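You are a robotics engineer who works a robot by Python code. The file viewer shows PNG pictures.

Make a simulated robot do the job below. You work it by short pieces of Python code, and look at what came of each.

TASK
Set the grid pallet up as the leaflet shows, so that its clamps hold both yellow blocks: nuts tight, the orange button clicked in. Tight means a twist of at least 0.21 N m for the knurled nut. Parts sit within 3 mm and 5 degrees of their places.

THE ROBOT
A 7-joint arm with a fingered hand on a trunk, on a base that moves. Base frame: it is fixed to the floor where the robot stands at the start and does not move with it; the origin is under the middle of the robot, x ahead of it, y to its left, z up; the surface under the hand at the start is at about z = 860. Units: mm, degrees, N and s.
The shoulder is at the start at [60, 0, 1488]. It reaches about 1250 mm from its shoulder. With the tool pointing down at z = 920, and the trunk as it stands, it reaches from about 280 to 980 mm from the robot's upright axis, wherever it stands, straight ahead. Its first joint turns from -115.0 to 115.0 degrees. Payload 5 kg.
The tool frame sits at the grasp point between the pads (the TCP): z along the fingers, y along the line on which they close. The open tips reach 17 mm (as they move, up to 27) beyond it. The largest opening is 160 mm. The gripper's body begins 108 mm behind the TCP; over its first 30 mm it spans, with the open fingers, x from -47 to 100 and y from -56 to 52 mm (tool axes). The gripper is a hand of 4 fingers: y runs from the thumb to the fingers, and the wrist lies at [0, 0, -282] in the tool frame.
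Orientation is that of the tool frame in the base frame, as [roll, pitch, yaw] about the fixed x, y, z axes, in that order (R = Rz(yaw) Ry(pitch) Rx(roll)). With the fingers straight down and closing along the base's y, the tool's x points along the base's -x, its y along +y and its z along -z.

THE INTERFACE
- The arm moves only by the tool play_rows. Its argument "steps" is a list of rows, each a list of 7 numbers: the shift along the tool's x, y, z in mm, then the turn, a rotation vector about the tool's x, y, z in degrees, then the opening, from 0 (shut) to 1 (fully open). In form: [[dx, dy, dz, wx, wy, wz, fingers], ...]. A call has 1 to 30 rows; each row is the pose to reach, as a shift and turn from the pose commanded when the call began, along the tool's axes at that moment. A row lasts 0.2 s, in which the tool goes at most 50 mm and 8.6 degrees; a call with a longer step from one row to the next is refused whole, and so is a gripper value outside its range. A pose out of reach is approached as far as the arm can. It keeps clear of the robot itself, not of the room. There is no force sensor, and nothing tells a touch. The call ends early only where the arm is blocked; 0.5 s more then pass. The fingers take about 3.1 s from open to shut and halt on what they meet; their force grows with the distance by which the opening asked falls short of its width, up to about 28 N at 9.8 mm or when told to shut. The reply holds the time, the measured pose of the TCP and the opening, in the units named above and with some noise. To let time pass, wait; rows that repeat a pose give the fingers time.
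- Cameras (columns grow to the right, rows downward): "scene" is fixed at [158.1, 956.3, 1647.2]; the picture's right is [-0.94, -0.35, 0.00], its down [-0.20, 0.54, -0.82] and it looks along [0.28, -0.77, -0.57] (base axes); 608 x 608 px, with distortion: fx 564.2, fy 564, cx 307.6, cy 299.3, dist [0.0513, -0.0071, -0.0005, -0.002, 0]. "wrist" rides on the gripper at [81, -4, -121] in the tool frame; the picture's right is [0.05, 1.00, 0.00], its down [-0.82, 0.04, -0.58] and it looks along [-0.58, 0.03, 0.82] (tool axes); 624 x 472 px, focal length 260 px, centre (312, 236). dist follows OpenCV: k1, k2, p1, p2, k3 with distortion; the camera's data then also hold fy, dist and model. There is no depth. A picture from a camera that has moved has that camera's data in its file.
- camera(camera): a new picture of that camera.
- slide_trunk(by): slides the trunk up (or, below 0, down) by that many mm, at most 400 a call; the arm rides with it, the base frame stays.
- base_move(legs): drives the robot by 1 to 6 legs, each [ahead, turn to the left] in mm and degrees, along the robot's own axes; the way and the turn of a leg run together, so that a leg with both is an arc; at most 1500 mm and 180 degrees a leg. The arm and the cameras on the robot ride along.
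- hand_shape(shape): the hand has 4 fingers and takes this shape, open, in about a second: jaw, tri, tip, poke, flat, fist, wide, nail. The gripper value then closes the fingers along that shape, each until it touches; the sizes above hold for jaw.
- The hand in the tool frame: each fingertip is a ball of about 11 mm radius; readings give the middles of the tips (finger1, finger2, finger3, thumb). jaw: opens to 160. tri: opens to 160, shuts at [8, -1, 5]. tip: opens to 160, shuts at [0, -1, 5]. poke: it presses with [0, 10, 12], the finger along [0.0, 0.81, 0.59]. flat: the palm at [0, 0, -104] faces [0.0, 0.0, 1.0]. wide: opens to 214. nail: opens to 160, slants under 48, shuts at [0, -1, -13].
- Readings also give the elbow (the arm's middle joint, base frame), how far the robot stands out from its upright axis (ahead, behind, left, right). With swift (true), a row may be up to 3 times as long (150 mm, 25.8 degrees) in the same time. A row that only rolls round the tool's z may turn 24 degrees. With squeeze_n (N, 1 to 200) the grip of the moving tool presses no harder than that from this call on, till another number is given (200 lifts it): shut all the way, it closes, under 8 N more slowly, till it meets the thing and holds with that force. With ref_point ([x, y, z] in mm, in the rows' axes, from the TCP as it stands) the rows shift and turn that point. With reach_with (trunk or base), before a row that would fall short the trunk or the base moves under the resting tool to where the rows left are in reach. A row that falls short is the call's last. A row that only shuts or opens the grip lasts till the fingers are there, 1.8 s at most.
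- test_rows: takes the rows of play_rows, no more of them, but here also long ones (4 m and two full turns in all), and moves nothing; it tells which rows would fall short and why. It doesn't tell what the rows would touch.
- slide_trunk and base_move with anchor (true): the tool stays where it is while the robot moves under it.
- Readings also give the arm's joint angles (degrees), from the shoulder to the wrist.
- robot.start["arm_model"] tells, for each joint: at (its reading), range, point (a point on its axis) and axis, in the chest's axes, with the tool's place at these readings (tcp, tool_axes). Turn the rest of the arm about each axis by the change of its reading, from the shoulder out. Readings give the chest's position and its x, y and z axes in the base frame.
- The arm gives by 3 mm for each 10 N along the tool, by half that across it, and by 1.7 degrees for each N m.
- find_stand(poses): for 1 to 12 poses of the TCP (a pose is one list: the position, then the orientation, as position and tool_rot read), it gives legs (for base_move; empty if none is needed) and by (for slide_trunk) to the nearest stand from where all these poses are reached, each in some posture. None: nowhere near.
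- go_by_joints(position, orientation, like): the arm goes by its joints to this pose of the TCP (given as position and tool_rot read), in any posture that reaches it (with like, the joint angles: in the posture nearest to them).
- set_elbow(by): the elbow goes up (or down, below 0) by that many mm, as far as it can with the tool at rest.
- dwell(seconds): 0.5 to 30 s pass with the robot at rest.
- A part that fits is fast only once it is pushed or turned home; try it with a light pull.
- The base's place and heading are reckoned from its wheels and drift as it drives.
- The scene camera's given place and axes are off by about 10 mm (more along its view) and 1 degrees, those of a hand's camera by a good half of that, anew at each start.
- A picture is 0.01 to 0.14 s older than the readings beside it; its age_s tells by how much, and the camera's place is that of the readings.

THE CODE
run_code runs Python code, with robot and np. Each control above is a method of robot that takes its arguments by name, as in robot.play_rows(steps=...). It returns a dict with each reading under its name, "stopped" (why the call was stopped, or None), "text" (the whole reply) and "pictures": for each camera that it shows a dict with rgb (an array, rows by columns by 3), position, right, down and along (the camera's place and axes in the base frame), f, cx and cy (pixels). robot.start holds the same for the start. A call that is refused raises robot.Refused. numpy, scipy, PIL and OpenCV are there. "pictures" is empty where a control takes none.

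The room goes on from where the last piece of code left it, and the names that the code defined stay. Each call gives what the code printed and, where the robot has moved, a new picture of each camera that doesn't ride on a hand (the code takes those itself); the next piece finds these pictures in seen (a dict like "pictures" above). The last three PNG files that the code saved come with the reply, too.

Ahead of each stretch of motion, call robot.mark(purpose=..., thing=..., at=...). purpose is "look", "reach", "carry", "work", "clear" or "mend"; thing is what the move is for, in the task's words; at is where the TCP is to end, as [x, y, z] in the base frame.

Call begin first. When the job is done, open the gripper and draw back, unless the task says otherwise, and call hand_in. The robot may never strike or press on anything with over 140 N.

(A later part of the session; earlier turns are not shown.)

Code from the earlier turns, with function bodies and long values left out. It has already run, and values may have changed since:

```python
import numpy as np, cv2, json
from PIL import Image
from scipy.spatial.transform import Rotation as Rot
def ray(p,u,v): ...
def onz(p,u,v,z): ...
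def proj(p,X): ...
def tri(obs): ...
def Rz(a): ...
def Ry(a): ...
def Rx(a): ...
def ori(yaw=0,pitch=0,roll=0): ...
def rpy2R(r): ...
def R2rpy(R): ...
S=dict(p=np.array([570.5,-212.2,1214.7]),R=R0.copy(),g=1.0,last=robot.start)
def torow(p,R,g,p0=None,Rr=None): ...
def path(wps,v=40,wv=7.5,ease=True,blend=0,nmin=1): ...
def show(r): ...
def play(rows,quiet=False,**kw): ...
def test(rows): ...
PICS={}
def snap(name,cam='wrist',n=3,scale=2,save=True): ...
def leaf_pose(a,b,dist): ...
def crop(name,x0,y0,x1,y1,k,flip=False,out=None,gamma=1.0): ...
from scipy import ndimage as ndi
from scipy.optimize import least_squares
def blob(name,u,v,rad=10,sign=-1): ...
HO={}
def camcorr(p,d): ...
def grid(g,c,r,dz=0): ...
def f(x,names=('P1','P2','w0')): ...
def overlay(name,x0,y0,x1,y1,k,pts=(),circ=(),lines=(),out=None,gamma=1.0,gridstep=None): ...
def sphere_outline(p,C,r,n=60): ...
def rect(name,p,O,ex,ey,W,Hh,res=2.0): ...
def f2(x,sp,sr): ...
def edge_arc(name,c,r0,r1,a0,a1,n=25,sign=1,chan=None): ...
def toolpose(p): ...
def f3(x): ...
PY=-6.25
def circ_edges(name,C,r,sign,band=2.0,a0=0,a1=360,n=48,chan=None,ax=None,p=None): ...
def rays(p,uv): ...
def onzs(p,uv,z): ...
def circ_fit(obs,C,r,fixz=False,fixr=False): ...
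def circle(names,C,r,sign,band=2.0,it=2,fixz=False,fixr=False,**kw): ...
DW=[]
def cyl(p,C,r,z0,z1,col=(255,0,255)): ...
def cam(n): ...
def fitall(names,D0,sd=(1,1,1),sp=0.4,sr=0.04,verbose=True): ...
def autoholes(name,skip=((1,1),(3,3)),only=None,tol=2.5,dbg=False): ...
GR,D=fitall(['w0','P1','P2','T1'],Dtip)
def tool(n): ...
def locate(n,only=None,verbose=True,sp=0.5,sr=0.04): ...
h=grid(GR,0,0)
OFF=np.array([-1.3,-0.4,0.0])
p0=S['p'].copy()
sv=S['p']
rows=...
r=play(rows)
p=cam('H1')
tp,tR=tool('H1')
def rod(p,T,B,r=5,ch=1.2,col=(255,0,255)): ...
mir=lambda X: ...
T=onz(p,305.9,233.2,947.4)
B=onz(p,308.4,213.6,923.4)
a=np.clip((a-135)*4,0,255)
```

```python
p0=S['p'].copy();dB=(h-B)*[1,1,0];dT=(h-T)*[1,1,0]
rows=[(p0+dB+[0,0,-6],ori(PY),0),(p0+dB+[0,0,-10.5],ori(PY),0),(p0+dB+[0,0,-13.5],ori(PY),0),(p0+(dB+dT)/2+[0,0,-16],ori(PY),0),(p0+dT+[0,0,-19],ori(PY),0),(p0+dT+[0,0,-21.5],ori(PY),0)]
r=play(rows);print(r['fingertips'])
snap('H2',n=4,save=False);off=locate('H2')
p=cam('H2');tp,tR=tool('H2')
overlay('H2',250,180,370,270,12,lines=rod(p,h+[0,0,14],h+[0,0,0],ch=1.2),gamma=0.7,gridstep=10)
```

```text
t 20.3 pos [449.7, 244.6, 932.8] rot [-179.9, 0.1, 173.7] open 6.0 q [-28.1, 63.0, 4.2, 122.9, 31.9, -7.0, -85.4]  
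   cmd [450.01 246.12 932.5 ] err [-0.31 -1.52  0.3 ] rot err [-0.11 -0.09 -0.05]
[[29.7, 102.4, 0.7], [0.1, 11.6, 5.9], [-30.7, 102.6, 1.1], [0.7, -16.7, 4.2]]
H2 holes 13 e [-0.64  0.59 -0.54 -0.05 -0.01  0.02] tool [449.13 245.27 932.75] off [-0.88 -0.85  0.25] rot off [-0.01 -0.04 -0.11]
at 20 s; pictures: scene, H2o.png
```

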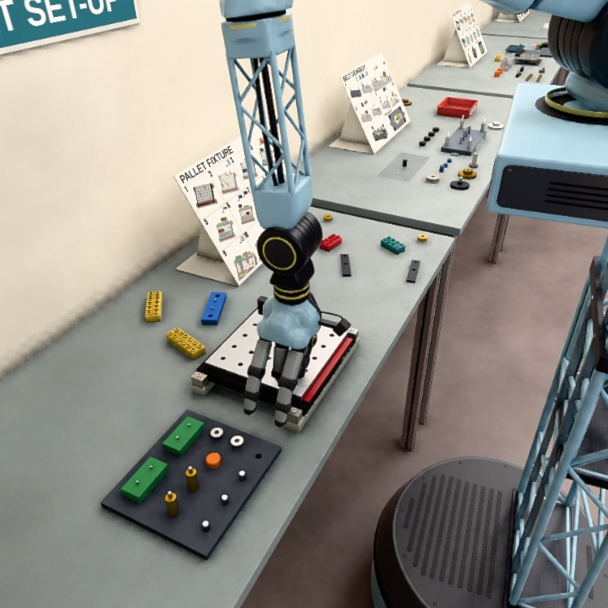

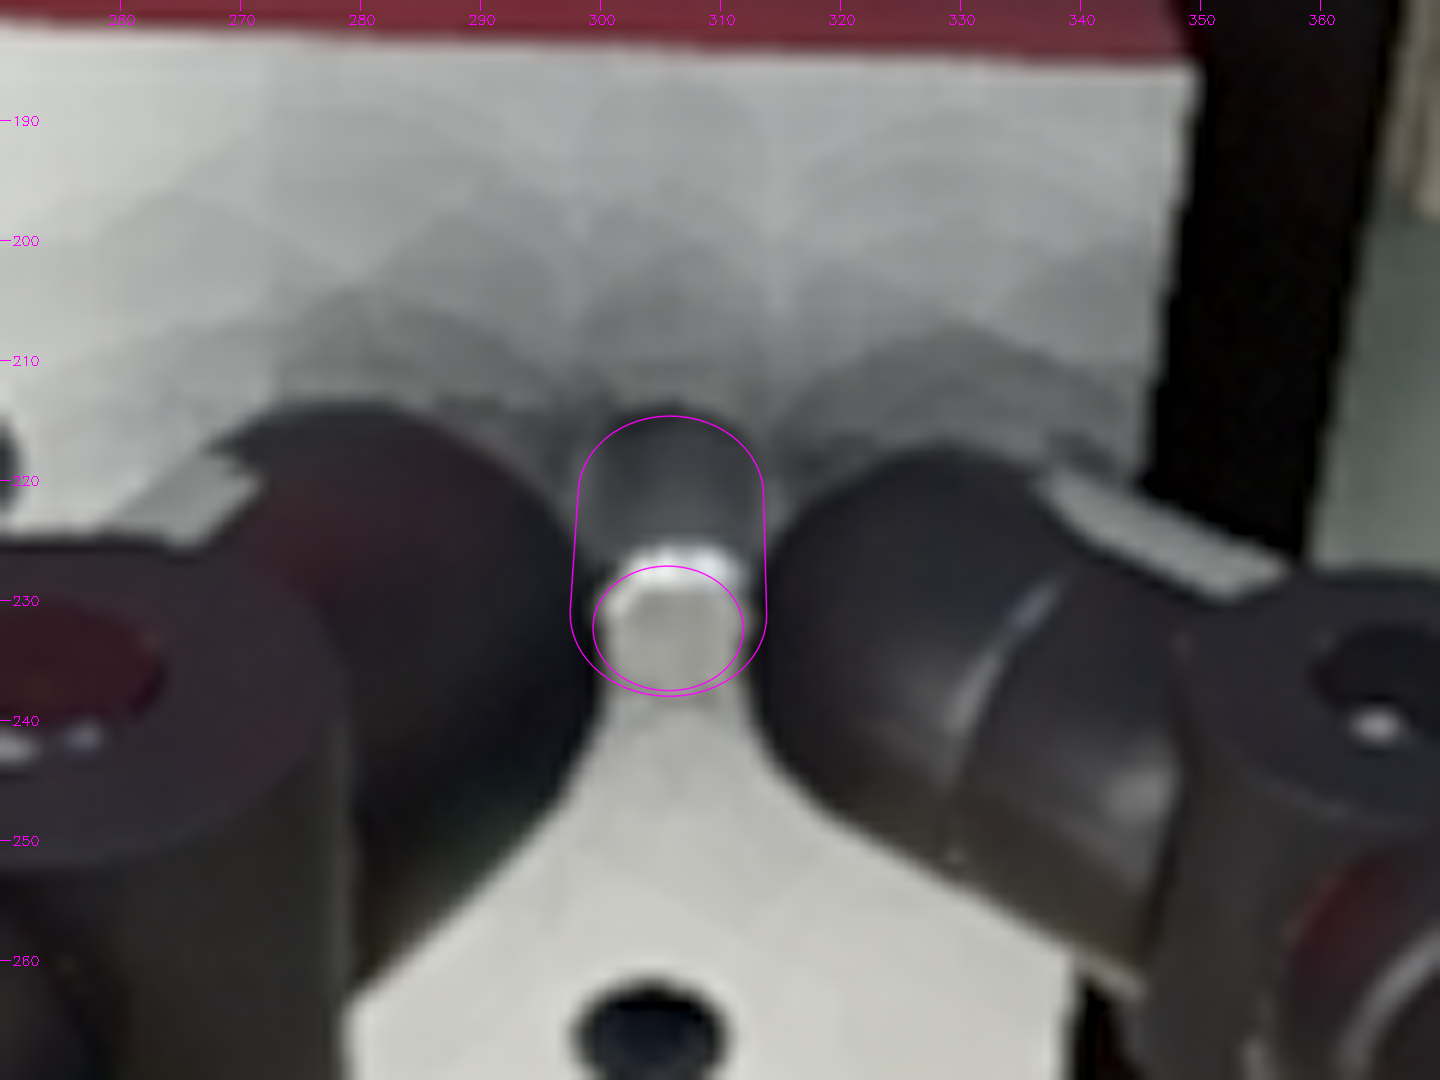

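```python
robot.mark(purpose='clear',thing='dowel',at=(S['p']+[0,0,18]).tolist())
p0=S['p'].copy()
r=play([(p0,ori(PY),18/160),(p0+[0,0,6],ori(PY),18/160),(p0+[0,0,17],ori(PY),18/160)]);print(r['fingertips'])
snap('H3',n=4,save=False);off=locate('H3')
def pin_height(n,C,r=5,guess=12,sign=0,rt=None):
    """height of the top face of an upright pin at C: overlay helper"""
    p=cam(n);L=[]
    u,v=proj(p,C+[0,0,guess/2])[0];x0,y0=int(u)-25,int(v)-22
    a=[overlay(n,x0,y0,x0+50,y0+44,10,lines=rod(p,C+[0,0,hh],C,r=r),out='c.png') for hh in guess+np.array([-2,0,2])]
    Image.fromarray(np.hstack(a)).save('c.png')
pin_height('H3',h)
```

```text
t 22.2 pos [449.6, 245.7, 950.3] rot [179.9, 0.1, 173.7] open 18.6 q [-28.5, 60.9, 3.8, 124.2, 31.8, -6.1, -85.0]  
   cmd [450.01 246.12 949.5 ] err [-0.41 -0.42  0.8 ] rot err [ 0.09 -0.11 -0.05]
[[30.2, 124.9, -12.9], [0.3, 17.4, 6.2], [-29.8, 124.1, -13.6], [1.0, -21.5, 4.5]]
H3 holes 13 e [ 0.63 -0.52 -0.13 -0.07  0.03 -0.03] tool [449.33 245.76 949.63] off [-0.68 -0.36  0.13] rot off [ 0.08 -0.09 -0.14]
at 22 s; pictures: scene, c.png
```

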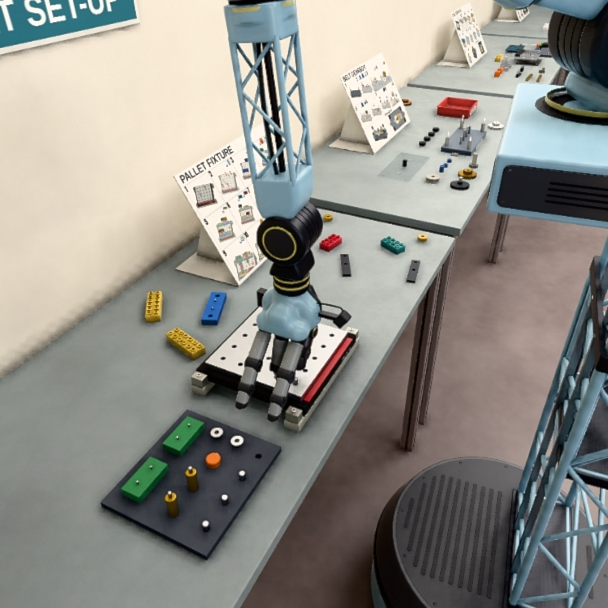

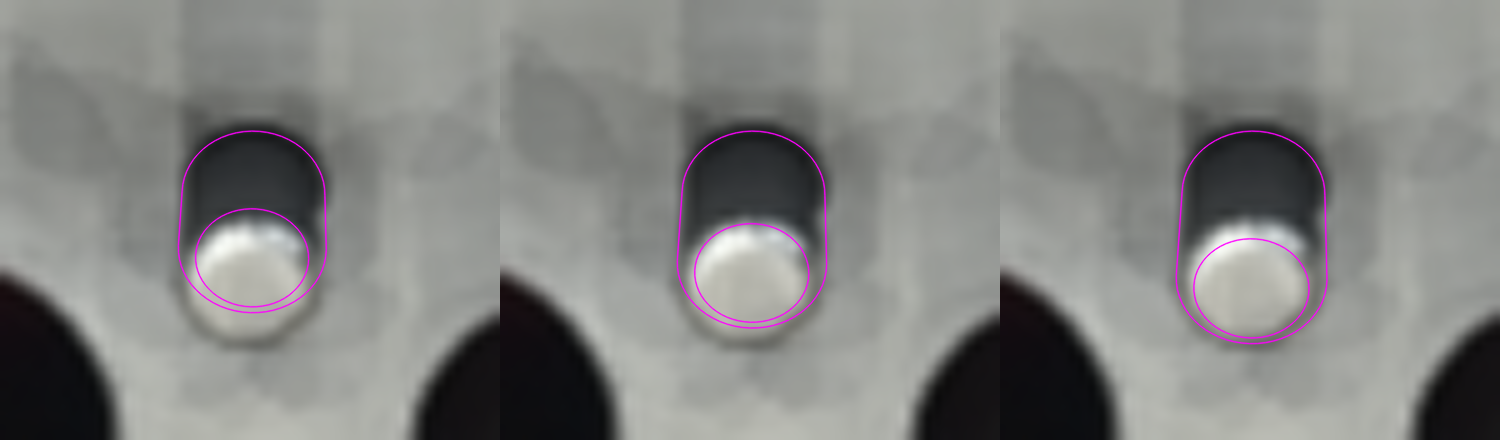

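```python
Rp=ori(PY)
def above(C,tipoff,z,R=Rp): 
    q=np.array(C,float)-R@np.array(tipoff,float);q[2]=z;return q
OFF=np.array([-0.8,-0.6,0.0])
q=above(h,[0,-12,0],949.5)-OFF
robot.mark(purpose='work',thing='dowel',at=(q+[0,0,-7]).tolist())
rows=[((S['p']+q)/2,Rp,0.05),(q,Rp,0),(q+[0,0,-3],Rp,0),(q+[0,0,-6],Rp,0),(q+[0,0,-9],Rp,0)]
r=play(rows,squeeze_n=20);print(r['fingertips'])
snap('H4',n=3,save=False);off=locate('H4');pin_height('H4',h)
```

```text
t 23.6 pos [449.4, 253.4, 944.5] rot [-179.8, 0.1, 173.6] open 0.0 q [-30.3, 61.6, 3.0, 123.0, 32.5, -5.3, -84.2]  
   cmd [450.06 256.48 940.5 ] err [-0.66 -3.08  4.  ] rot err [-0.21 -0.08 -0.15]
[[30.0, 118.9, -10.1], [0.2, 6.8, 5.1], [-29.9, 118.5, -9.8], [-0.1, -13.4, 3.5]]
H4 holes 13 e [-0.72  0.61 -0.58 -0.06  0.07  0.  ] tool [449.24 253.8  943.71] off [-0.82 -2.68  3.21] rot off [-0.29 -0.11 -0.19]
at 24 s; pictures: scene, c.png
```

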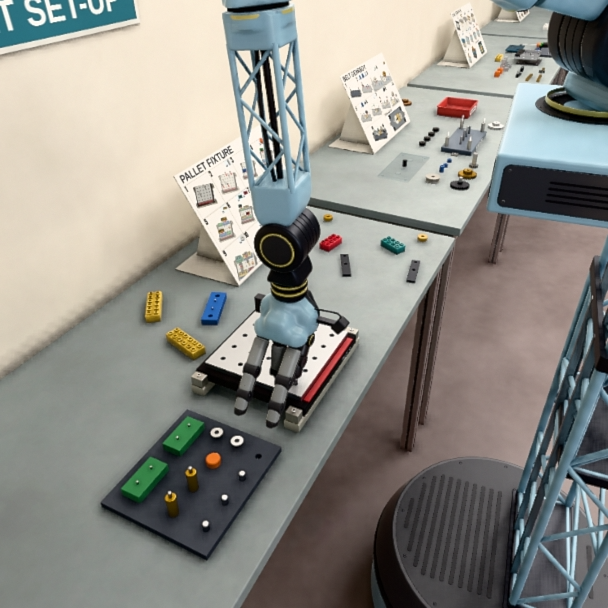

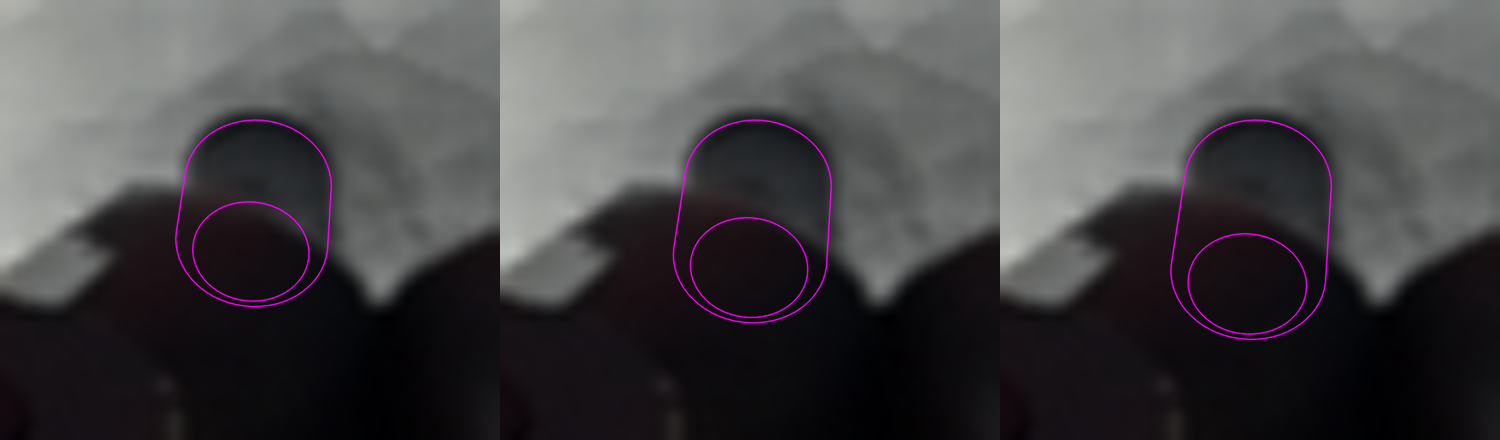

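```python
r=play([(q+[0,0,-11.5],Rp,0),(q+[0,0,-14],Rp,0)]);print(r['fingertips'])
snap('H5',n=3,save=False);off=locate('H5')
robot.mark(purpose='reach',thing='dowel',at=[464,438,890])
r=play([(q+[0,0,-4],Rp,0.03),(q+[0,2,8],Rp,0.08),(q+[1,8,20],Rp,22/160)])
snap('H6',n=3,save=False);off=locate('H6');pin_height('H6',h)
```

```text
t 24.5 pos [449.5, 252.9, 942.9] rot [-179.5, -0.1, 173.5] open 1.8 q [-30.8, 61.8, 2.6, 122.8, 32.6, -5.0, -84.0]  
   cmd [450.06 256.48 935.5 ] err [-0.56 -3.58  7.4 ] rot err [-0.49  0.15 -0.25]
[[30.0, 103.4, 0.9], [0.8, 5.9, 3.9], [-30.2, 103.5, 0.2], [0.2, -12.0, 3.6]]
H5 holes 13 e [-0.05  0.14 -1.01 -0.03  0.   -0.01] tool [449.28 252.8  942.41] off [-0.78 -3.68  6.91] rot off [-0.59 -0.03 -0.24]
t 25.6 pos [451.5, 264.5, 968.7] rot [179.9, -0.1, 173.7] open 20.5 q [-32.1, 58.5, 2.0, 124.0, 32.6, -2.9, -83.1]  
   cmd [451.06 264.48 969.5 ] err [ 0.44  0.02 -0.8 ] rot err [ 0.11  0.09 -0.05]
H6 holes 13 e [ 0.25 -0.48  0.08  0.01  0.02  0.  ] tool [451.22 264.35 968.73] off [ 0.15 -0.13 -0.77] rot off [ 0.02 -0.12 -0.12]
at 26 s; pictures: scene, c.png
```

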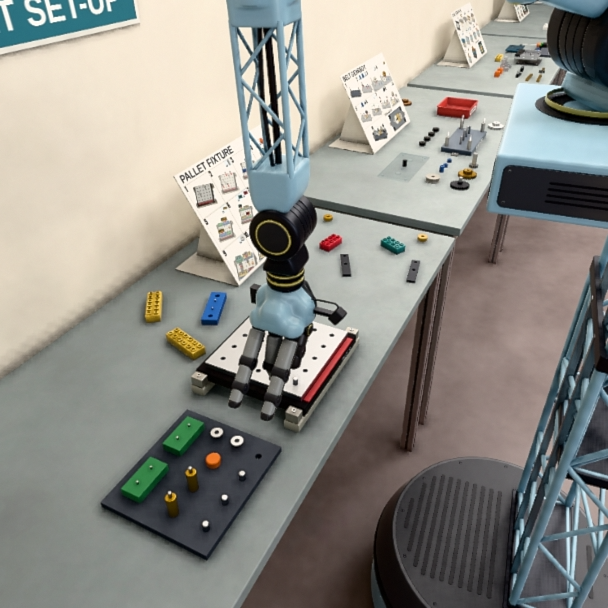

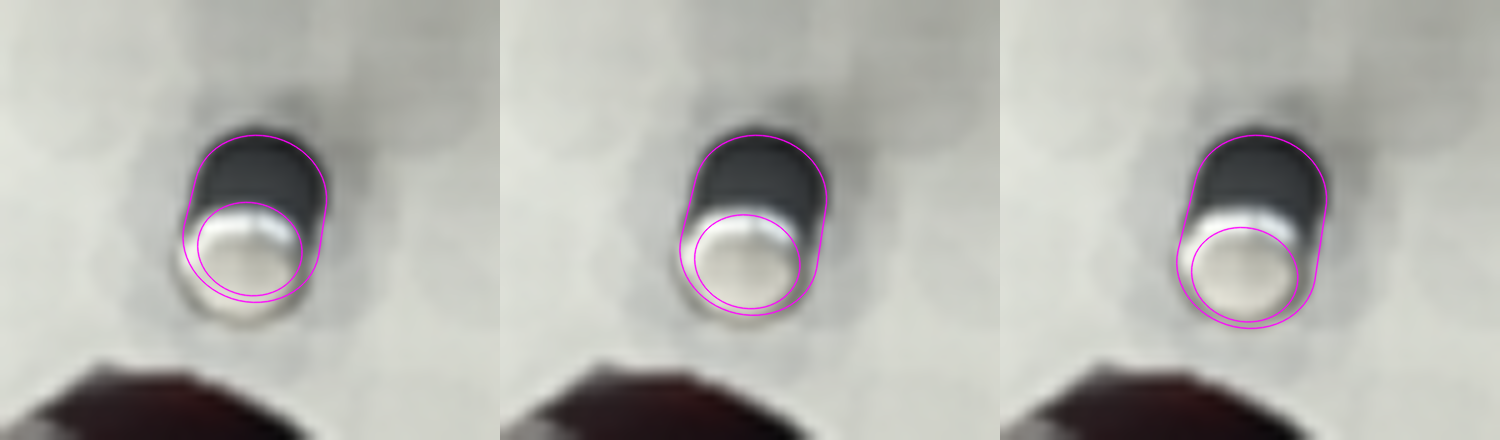

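```python
def side_height(n,C,r=5,zmax=20,plot=False):
    p=cam(n);d=p['position'][:2]-C[:2];d/=np.linalg.norm(d);g=PICS[n]['avg'].mean(2)
    zs=np.arange(3,zmax,0.05);out=[]
    for a in (-20,-10,0,10,20):
        dd=Rz(a)[:2,:2]@d
        uv=proj(p,np.c_[np.tile(C[:2]+dd*r,(len(zs),1)),C[2]+zs])
        pr=ndi.map_coordinates(g,[uv[:,1]-.5,uv[:,0]-.5],order=3)
        out.append(zs[np.argmax(ndi.gaussian_filter1d(pr,6,order=1))])
    return np.array(out)
for n in('H2','H3','H6'): print(n,side_height(n,h))
for n in('T1','P2'):
    print(n,[np.round(np.mean(side_height(n,np.r_[c[:2],870])),2) for c in DW])
crop('L1',215,125,300,185,18,True,'c.png')
crop('L2',310,95,430,190,14,True,'c2.png')
```

```text
H2 [13.95 14.3  14.5  14.95 14.8 ]
H3 [13.9  13.95 14.25 14.3  14.25]
H6 [13.35 13.35 13.4  13.75 13.85]
T1 [np.float64(12.41), np.float64(12.29), np.float64(12.66), np.float64(12.1)]
P2 [np.float64(12.49), np.float64(12.01), np.float64(12.73), np.float64(12.02)]
at 26 s; pictures: c.png, c2.png
```

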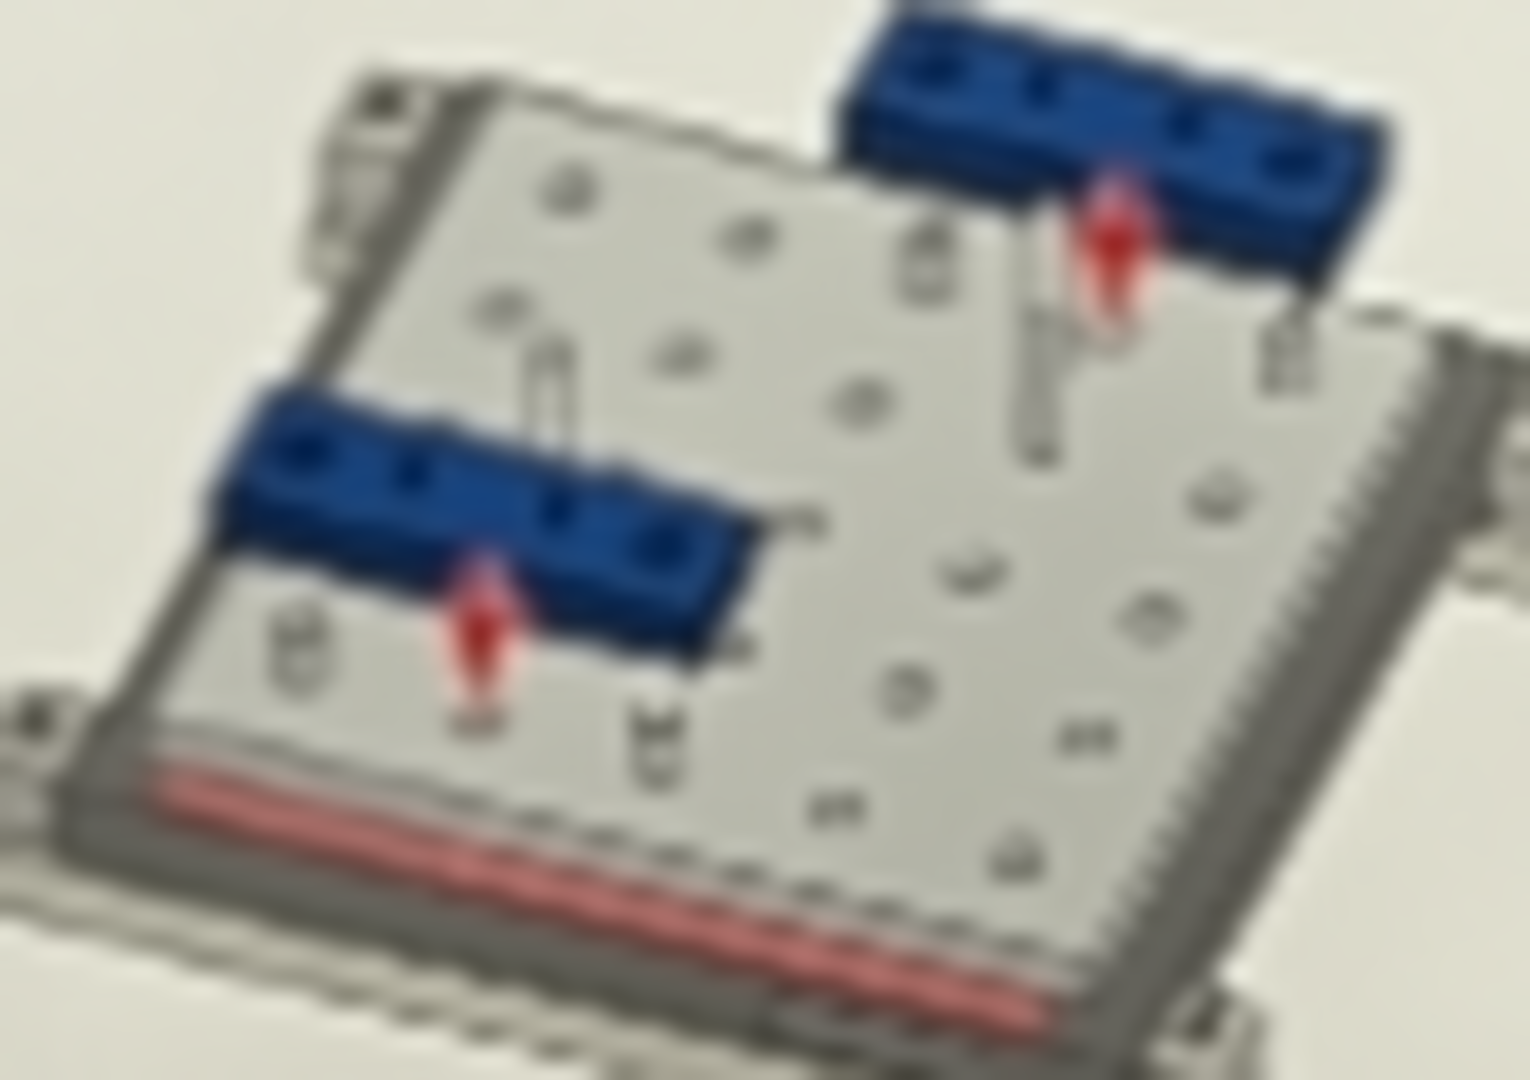

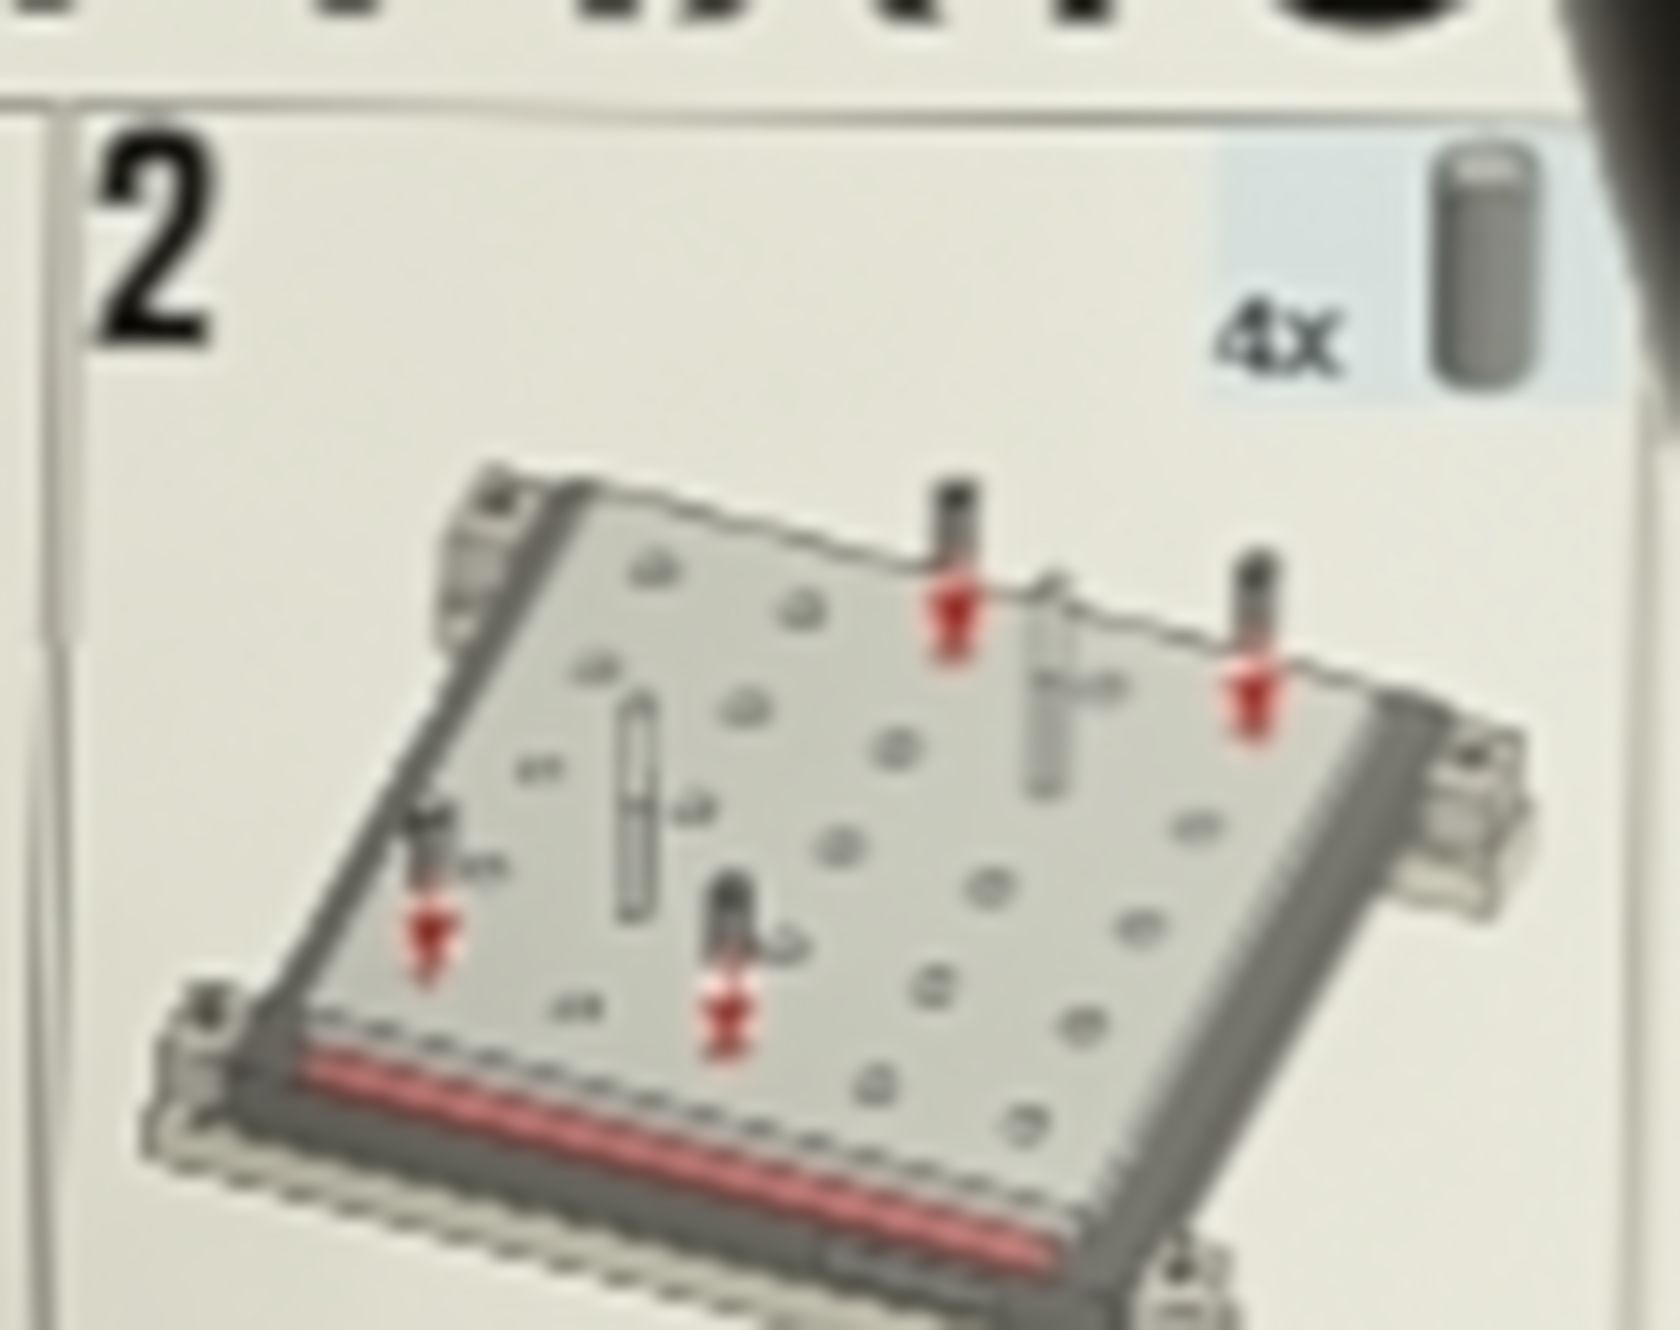

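```python
LM={f'd{i}':(DW[i].copy(),5.0,-1) for i in (1,2,3)}
LM['w0']=(np.array([502.76,378.7,880.8]),10.85,-1);LM['w1']=(np.array([544.57,374.22,880.8]),10.85,-1)
OFF=np.array([-0.8,-0.5,-0.2])
def locate(n,only=None,verbose=True,sp=0.6,sr=0.04,lm=True,free=False):
    PICS[n].pop('e',None);P=PICS[n];used=[]
    for it in range(2):
        h=autoholes(n,only=only if only is not None else FREE);HO[n]=h
        X=[grid(GR,*k) for k in h];U=[v[:2] for v in h.values()];W=[0.08]*len(h);used=[]
        p=cam(n)
        for k,(C,r_,sg) in (LM.items() if lm else ()):
            if (C-p['position'])@p['along']<40: continue
            uv=proj(p,C)[0]
            if not(15<uv[0]<609 and 15<uv[1]<457): continue
            cc,rr,rms=circle([n],C,r_,sg,2.0,fixz=True,n=32)
            if rms<0.33 and abs(rr-r_)<0.4 and np.linalg.norm(cc-C)<2.5: X.append(C);U.append(proj(p,cc)[0]);W.append(0.3);used.append(k)
        def f(e):
            res=[e[:3]/sp,e[3:]/sr]
            if X: res.append(((proj(camcorr(P,D+e),np.array(X))-np.array(U))/np.array(W)[:,None]).ravel())
            if free: res.append((toolpose(camcorr(P,e))[0]-P['cp']-OFF)/0.5)
            return np.concatenate(res)
        P['e']=least_squares(f,np.zeros(6),loss='soft_l1',f_scale=2).x
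    tp,tR=tool(n)
    if verbose: print(n,'holes',len(h),used,'tool',tp,'off',tp-P['cp'],'rot off',Rot.from_matrix(tR@P['cR'].T).as_rotvec(degrees=True))
    return tp-P['cp']
FREE={(c,r_) for c in range(5) for r_ in range(5)}-{(1,1),(3,3),(0,0)}
def go(wps,**kw):
    pk={k:kw.pop(k) for k in('squeeze_n','quiet') if k in kw}
    return play(path(wps,**kw),**pk)
def chain(*segs):
    """segs: (wps,kwargs) -> one list of rows"""
    sv=(S['p'],S['R'],S['g']);rows=[]
    for wps,kw in segs:
        rw=path(wps,**kw) if kw is not None else [(np.array(a,float),b,c) for a,b,c in wps]
        rows+=rw;S['p'],S['R'],S['g']=rw[-1]
    S['p'],S['R'],S['g']=sv;return rows
def over_dowel(i,name):
    t=above(DW[i],[0,-1.3,0],908)-OFF
    robot.mark(purpose='reach',thing='dowel',at=np.r_[t[:2],890].tolist())
    go([(np.r_[t[:2]+(S['p'][:2]-t[:2])*0.2,max(S['p'][2],960)],Rp,22/160),(np.r_[t[:2],930],Rp,22/160),(t,Rp,22/160)],v=32,blend=0.8)
    snap(name,save=False);off=locate(name,free=True)
    c=circle([name],DW[i],5,-1,fixz=True);print('dowel',c,c[0]-DW[i])
    p=cam(name);overlay(name,240,170,400,270,7,lines=cyl(p,c[0],5,870,882.3),gamma=0.55,gridstep=10,out='c.png')
    return c[0],off
c,off=over_dowel(1,'D2a')
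```

```text
t 27.8 pos [465.4, 441.0, 907.6] rot [-180.0, 0.1, 173.8] open 21.6 q [-54.7, 68.3, -8.7, 102.7, 41.3, 12.2, -72.9]  
   cmd [465.07 440.29 908.2 ] err [ 0.33  0.71 -0.6 ] rot err [-0.01 -0.1   0.05]
D2a holes 5 ['d2', 'd3'] tool [464.05 439.72 907.31] off [-1.02 -0.56 -0.89] rot off [-0.12 -0.05 -0.1 ]
dowel (array([464.38, 438.4 , 882.3 ]), np.float64(4.664410118255605), 0.38506623506966486) [ 0.25 -0.09  0.  ]
at 28 s; pictures: scene, c.png
```

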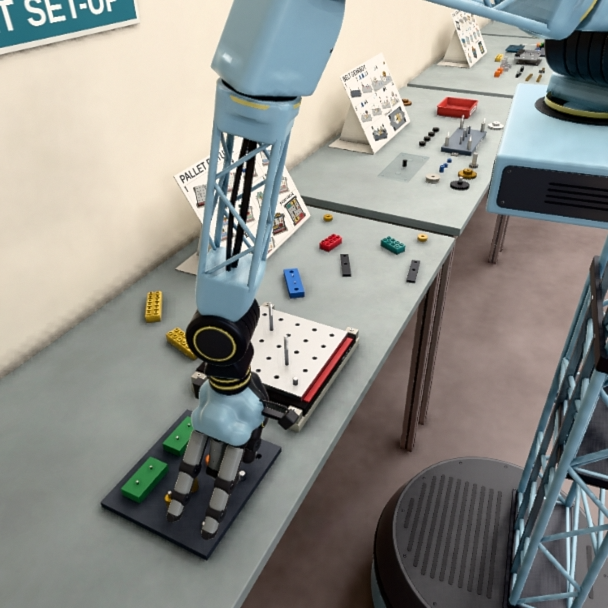

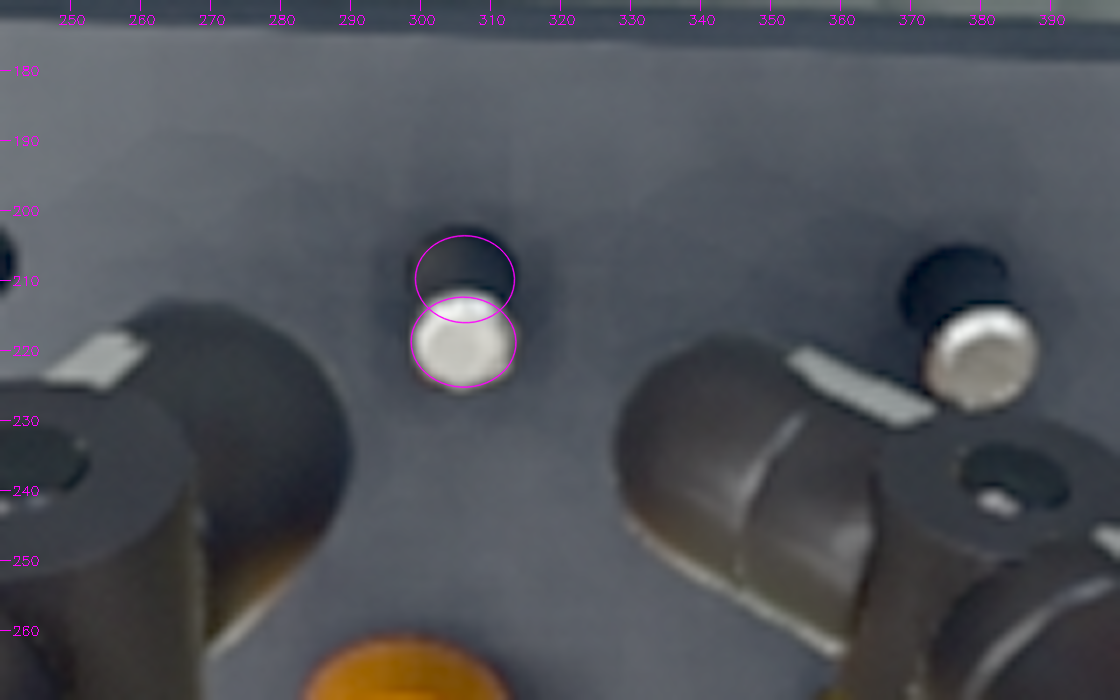

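```python
def view(name,lines=(),box=(250,180,370,270),k=9,gamma=0.6,out='c.png',**kw):
    overlay(name,*box,k,lines=lines,gamma=gamma,gridstep=10,out=out,**kw)
def grab_dowel(i,c,off,name):
    t=above(c,[0.1,-1.3,0],889.8)-off*[1,1,0.5]
    LM.pop(f'd{i}',None)
    rows=path([(t,Rp,20/160)],v=8)+[(t,Rp,0)]
    r=play(rows,squeeze_n=10);print(r['fingertips'])
    snap(name,save=False);locate(name)
    p=cam(name);view(name,cyl(p,c,5,870,882.3))
grab_dowel(1,c,off,'D2b')
```

```text
t 30.3 pos [464.7, 439.9, 890.3] rot [179.9, 0.1, 173.8] open 7.0 q [-53.9, 70.1, -7.9, 101.4, 41.1, 11.4, -73.0]  
   cmd [465.63 440.25 890.25] err [-0.93 -0.35  0.05] rot err [ 0.09 -0.11  0.05]
[[30.1, 106.0, 0.6], [0.5, 12.4, 5.5], [-30.7, 106.0, 0.3], [0.3, -14.7, 3.1]]
D2b holes 2 [] tool [465.03 438.84 889.78] off [-0.6  -1.41 -0.47] rot off [-0.08 -0.02 -0.09]
at 30 s; pictures: scene, c.png
```

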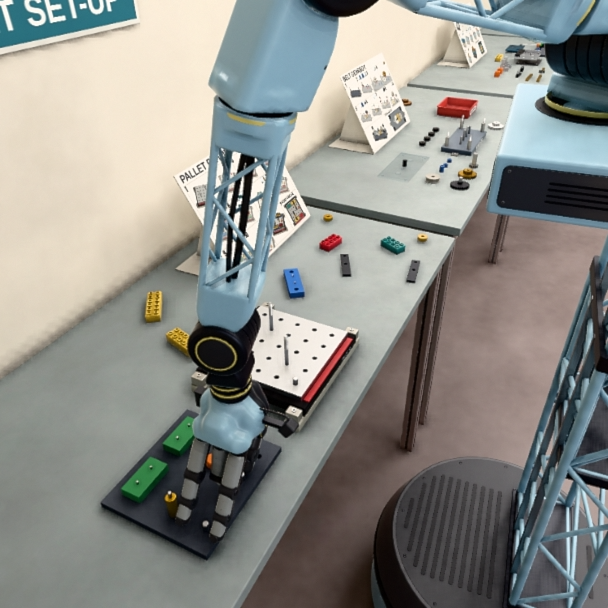

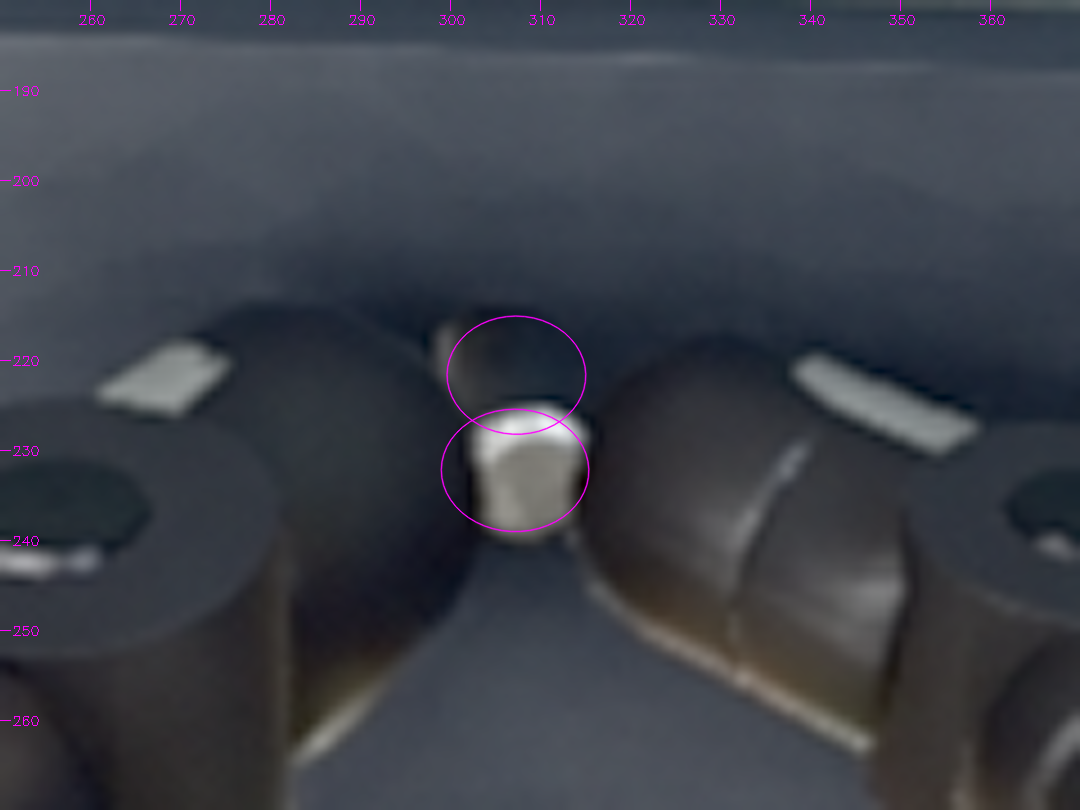

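```python
def topblob(n,u=307,v=232,rad=11):
    g=PICS[n]['avg'].mean(2)[v-rad:v+rad,u-rad:u+rad];m=np.clip(g-0.5*g.max(),0,None)>0
    yy,xx=np.nonzero(m);return np.array([u-rad+xx.mean()+.5,v-rad+yy.mean()+.5,m.sum()])
h=grid(GR,2,0)
robot.mark(purpose='carry',thing='dowel',at=np.r_[h[:2],932].tolist())
p0=S['p'].copy()
r=play([(p0+[0,0,3],Rp,0),(p0+[0,0,8],Rp,0)]);snap('D2c',save=False)
print(topblob('D2b'),topblob('D2c'));view('D2c')
```

```text
t 31.2 pos [464.6, 439.8, 899.3] rot [179.9, 0.1, 173.8] open 5.5 q [-54.1, 69.1, -8.0, 102.1, 40.9, 11.6, -72.8]  
   cmd [465.63 440.25 898.25] err [-1.03 -0.45  1.05] rot err [ 0.09 -0.11  0.05]
[308.53 227.97  32.  ] [308.11 227.5   31.  ]
at 31 s; pictures: scene, c.png
```

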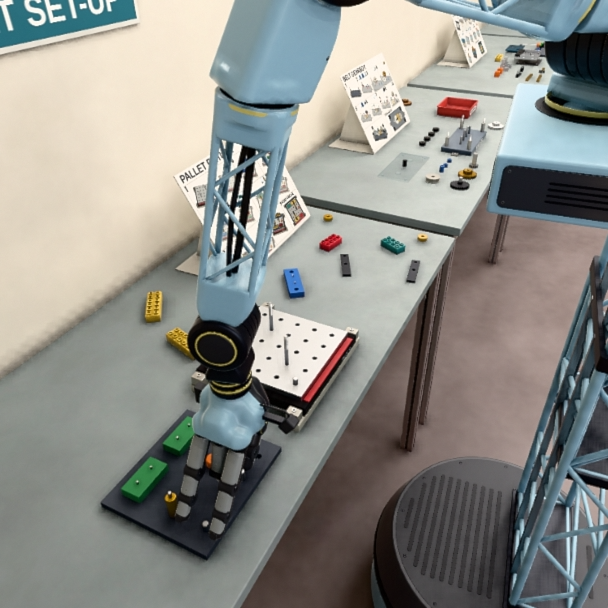

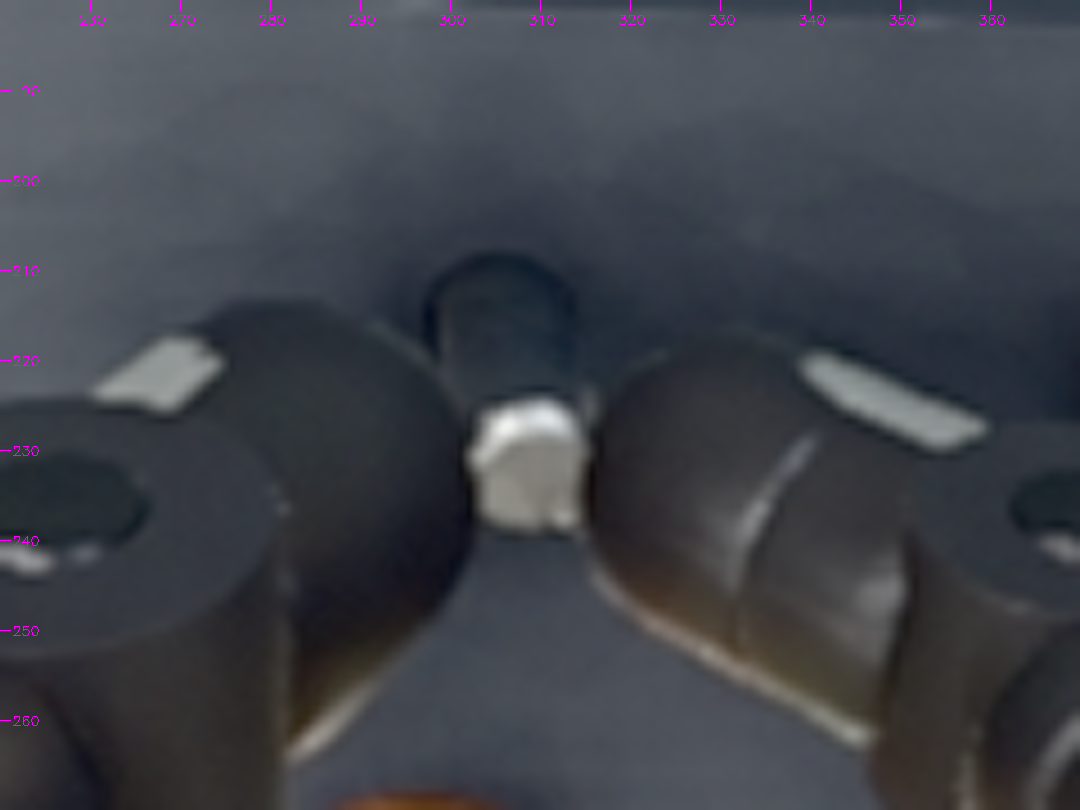

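```python
def carry_dowel(h,name,zc=970,via=None):
    p0=S['p'].copy();t=np.r_[h[:2]-OFF[:2],954]
    wp=[(np.r_[p0[:2],zc-8],Rp,0)]+([(np.array(v_),Rp,0) for v_ in via] if via else [])+[(np.r_[t[:2]+[0,0],zc],Rp,0),(t,Rp,0)]
    rows=chain(([(p0+[0,0,9],Rp,0)],None),(wp,dict(v=26,blend=0.8)))
    r=play(rows);print(r['fingertips'])
    snap(name,save=False);off=locate(name)
    view(name,cyl(cam(name),h,5,912,912),box=(280,185,340,250),k=16,gamma=0.9)
carry_dowel(h,'D2d',via=[(450,290,972)])
```

```text
t 34.9 pos [441.1, 165.1, 955.4] rot [179.9, 0.1, 173.8] open 5.5 q [-16.8, 60.7, 6.4, 130.1, 27.3, -11.9, -90.6]  
   cmd [440.14 164.92 954.  ] err [0.96 0.18 1.4 ] rot err [ 0.09 -0.11  0.05]
[[29.8, 108.2, -2.3], [0.5, 12.4, 5.5], [-30.1, 107.0, -2.0], [0.4, -16.3, 4.2]]
D2d holes 9 [] tool [440.38 164.95 954.47] off [0.24 0.03 0.47] rot off [-0.04 -0.08 -0.09]
at 35 s; pictures: scene, c.png
```

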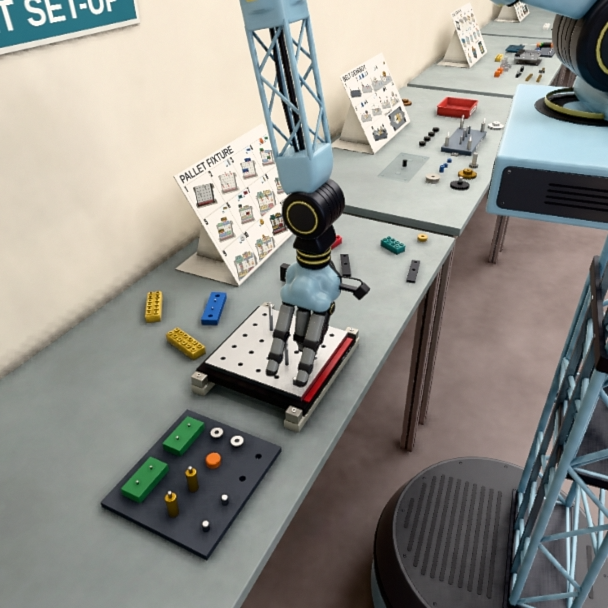

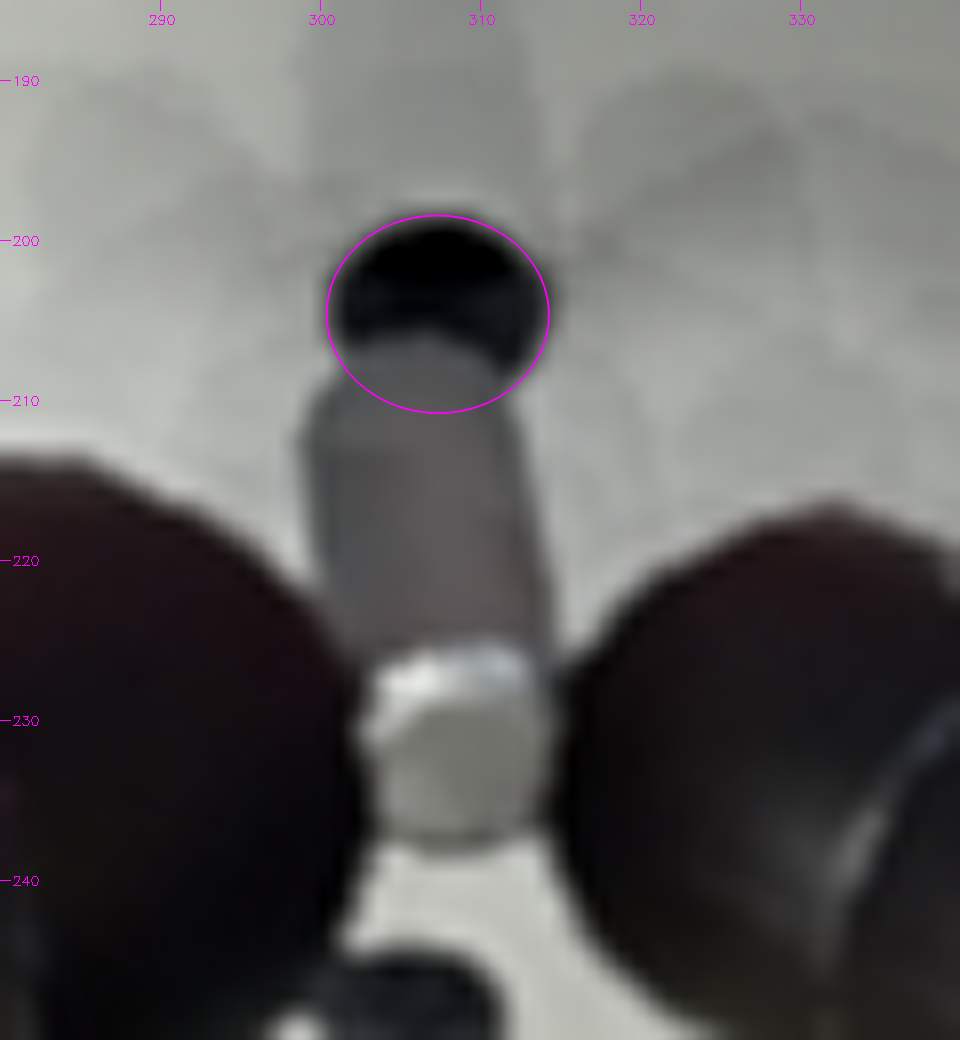

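```python
def insert_dowel(h,name,tuv,buv,out,ztop=6.4,zend=930.5):
    p=cam(name);tp,tR=tool(name)
    T=onz(p,*tuv,tp[2]-ztop);B=onz(p,*buv,tp[2]-ztop-23.9);print('T',tR.T@(T-tp),'B',tR.T@(B-tp),'B-h',B-h)
    view(name,rod(p,T,B),box=(280,185,340,250),k=10,gamma=0.9,out='c0.png')
    p0=S['p'].copy();dB=(h-B)*[1,1,0];dT=(h-T)*[1,1,0];g=B[2]-h[2]
    zs=[-g/2,-g+1,-g-2,-g-4.5,-g-7.5,zend-tp[2]];ws=[0,0,0,.5,1,1]
    r=play([(p0+dB*(1-w_)+dT*w_+[0,0,z],Rp,0) for z,w_ in zip(zs,ws)]);print(r['fingertips'])
    snap(out,save=False);off=locate(out);print(side_height(out,h))
    view(out,rod(cam(out),h+[0,0,14],h),box=(280,195,340,255),k=12,gamma=0.8)
FREE-={(2,0)}
insert_dowel(h,'D2d',(308.7,232.3),(305.3,211.6),'D2e')
```

```text
T [1.42 0.39 6.4 ] B [ 2.18 -1.99 30.3 ] B-h [-1.31 -1.23 12.15]
t 36.5 pos [440.5, 162.9, 934.0] rot [-180.0, 0.1, 173.6] open 6.1 q [-16.5, 63.7, 6.6, 128.4, 26.5, -13.3, -90.1]  
   cmd [440.47 163.85 930.03] err [ 0.03 -0.95  3.97] rot err [-0.01 -0.1  -0.15]
[[29.8, 108.2, -2.3], [0.5, 12.4, 5.5], [-30.1, 107.0, -2.0], [-0.8, -14.8, 4.3]]
D2e holes 8 [] tool [440.06 163.56 932.39] off [-0.41 -0.29  2.36] rot off [-0.08 -0.06 -0.17]
[12.95 13.25 13.3  13.3  13.2 ]
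at 36 s; pictures: scene, c0.png, c.png
```

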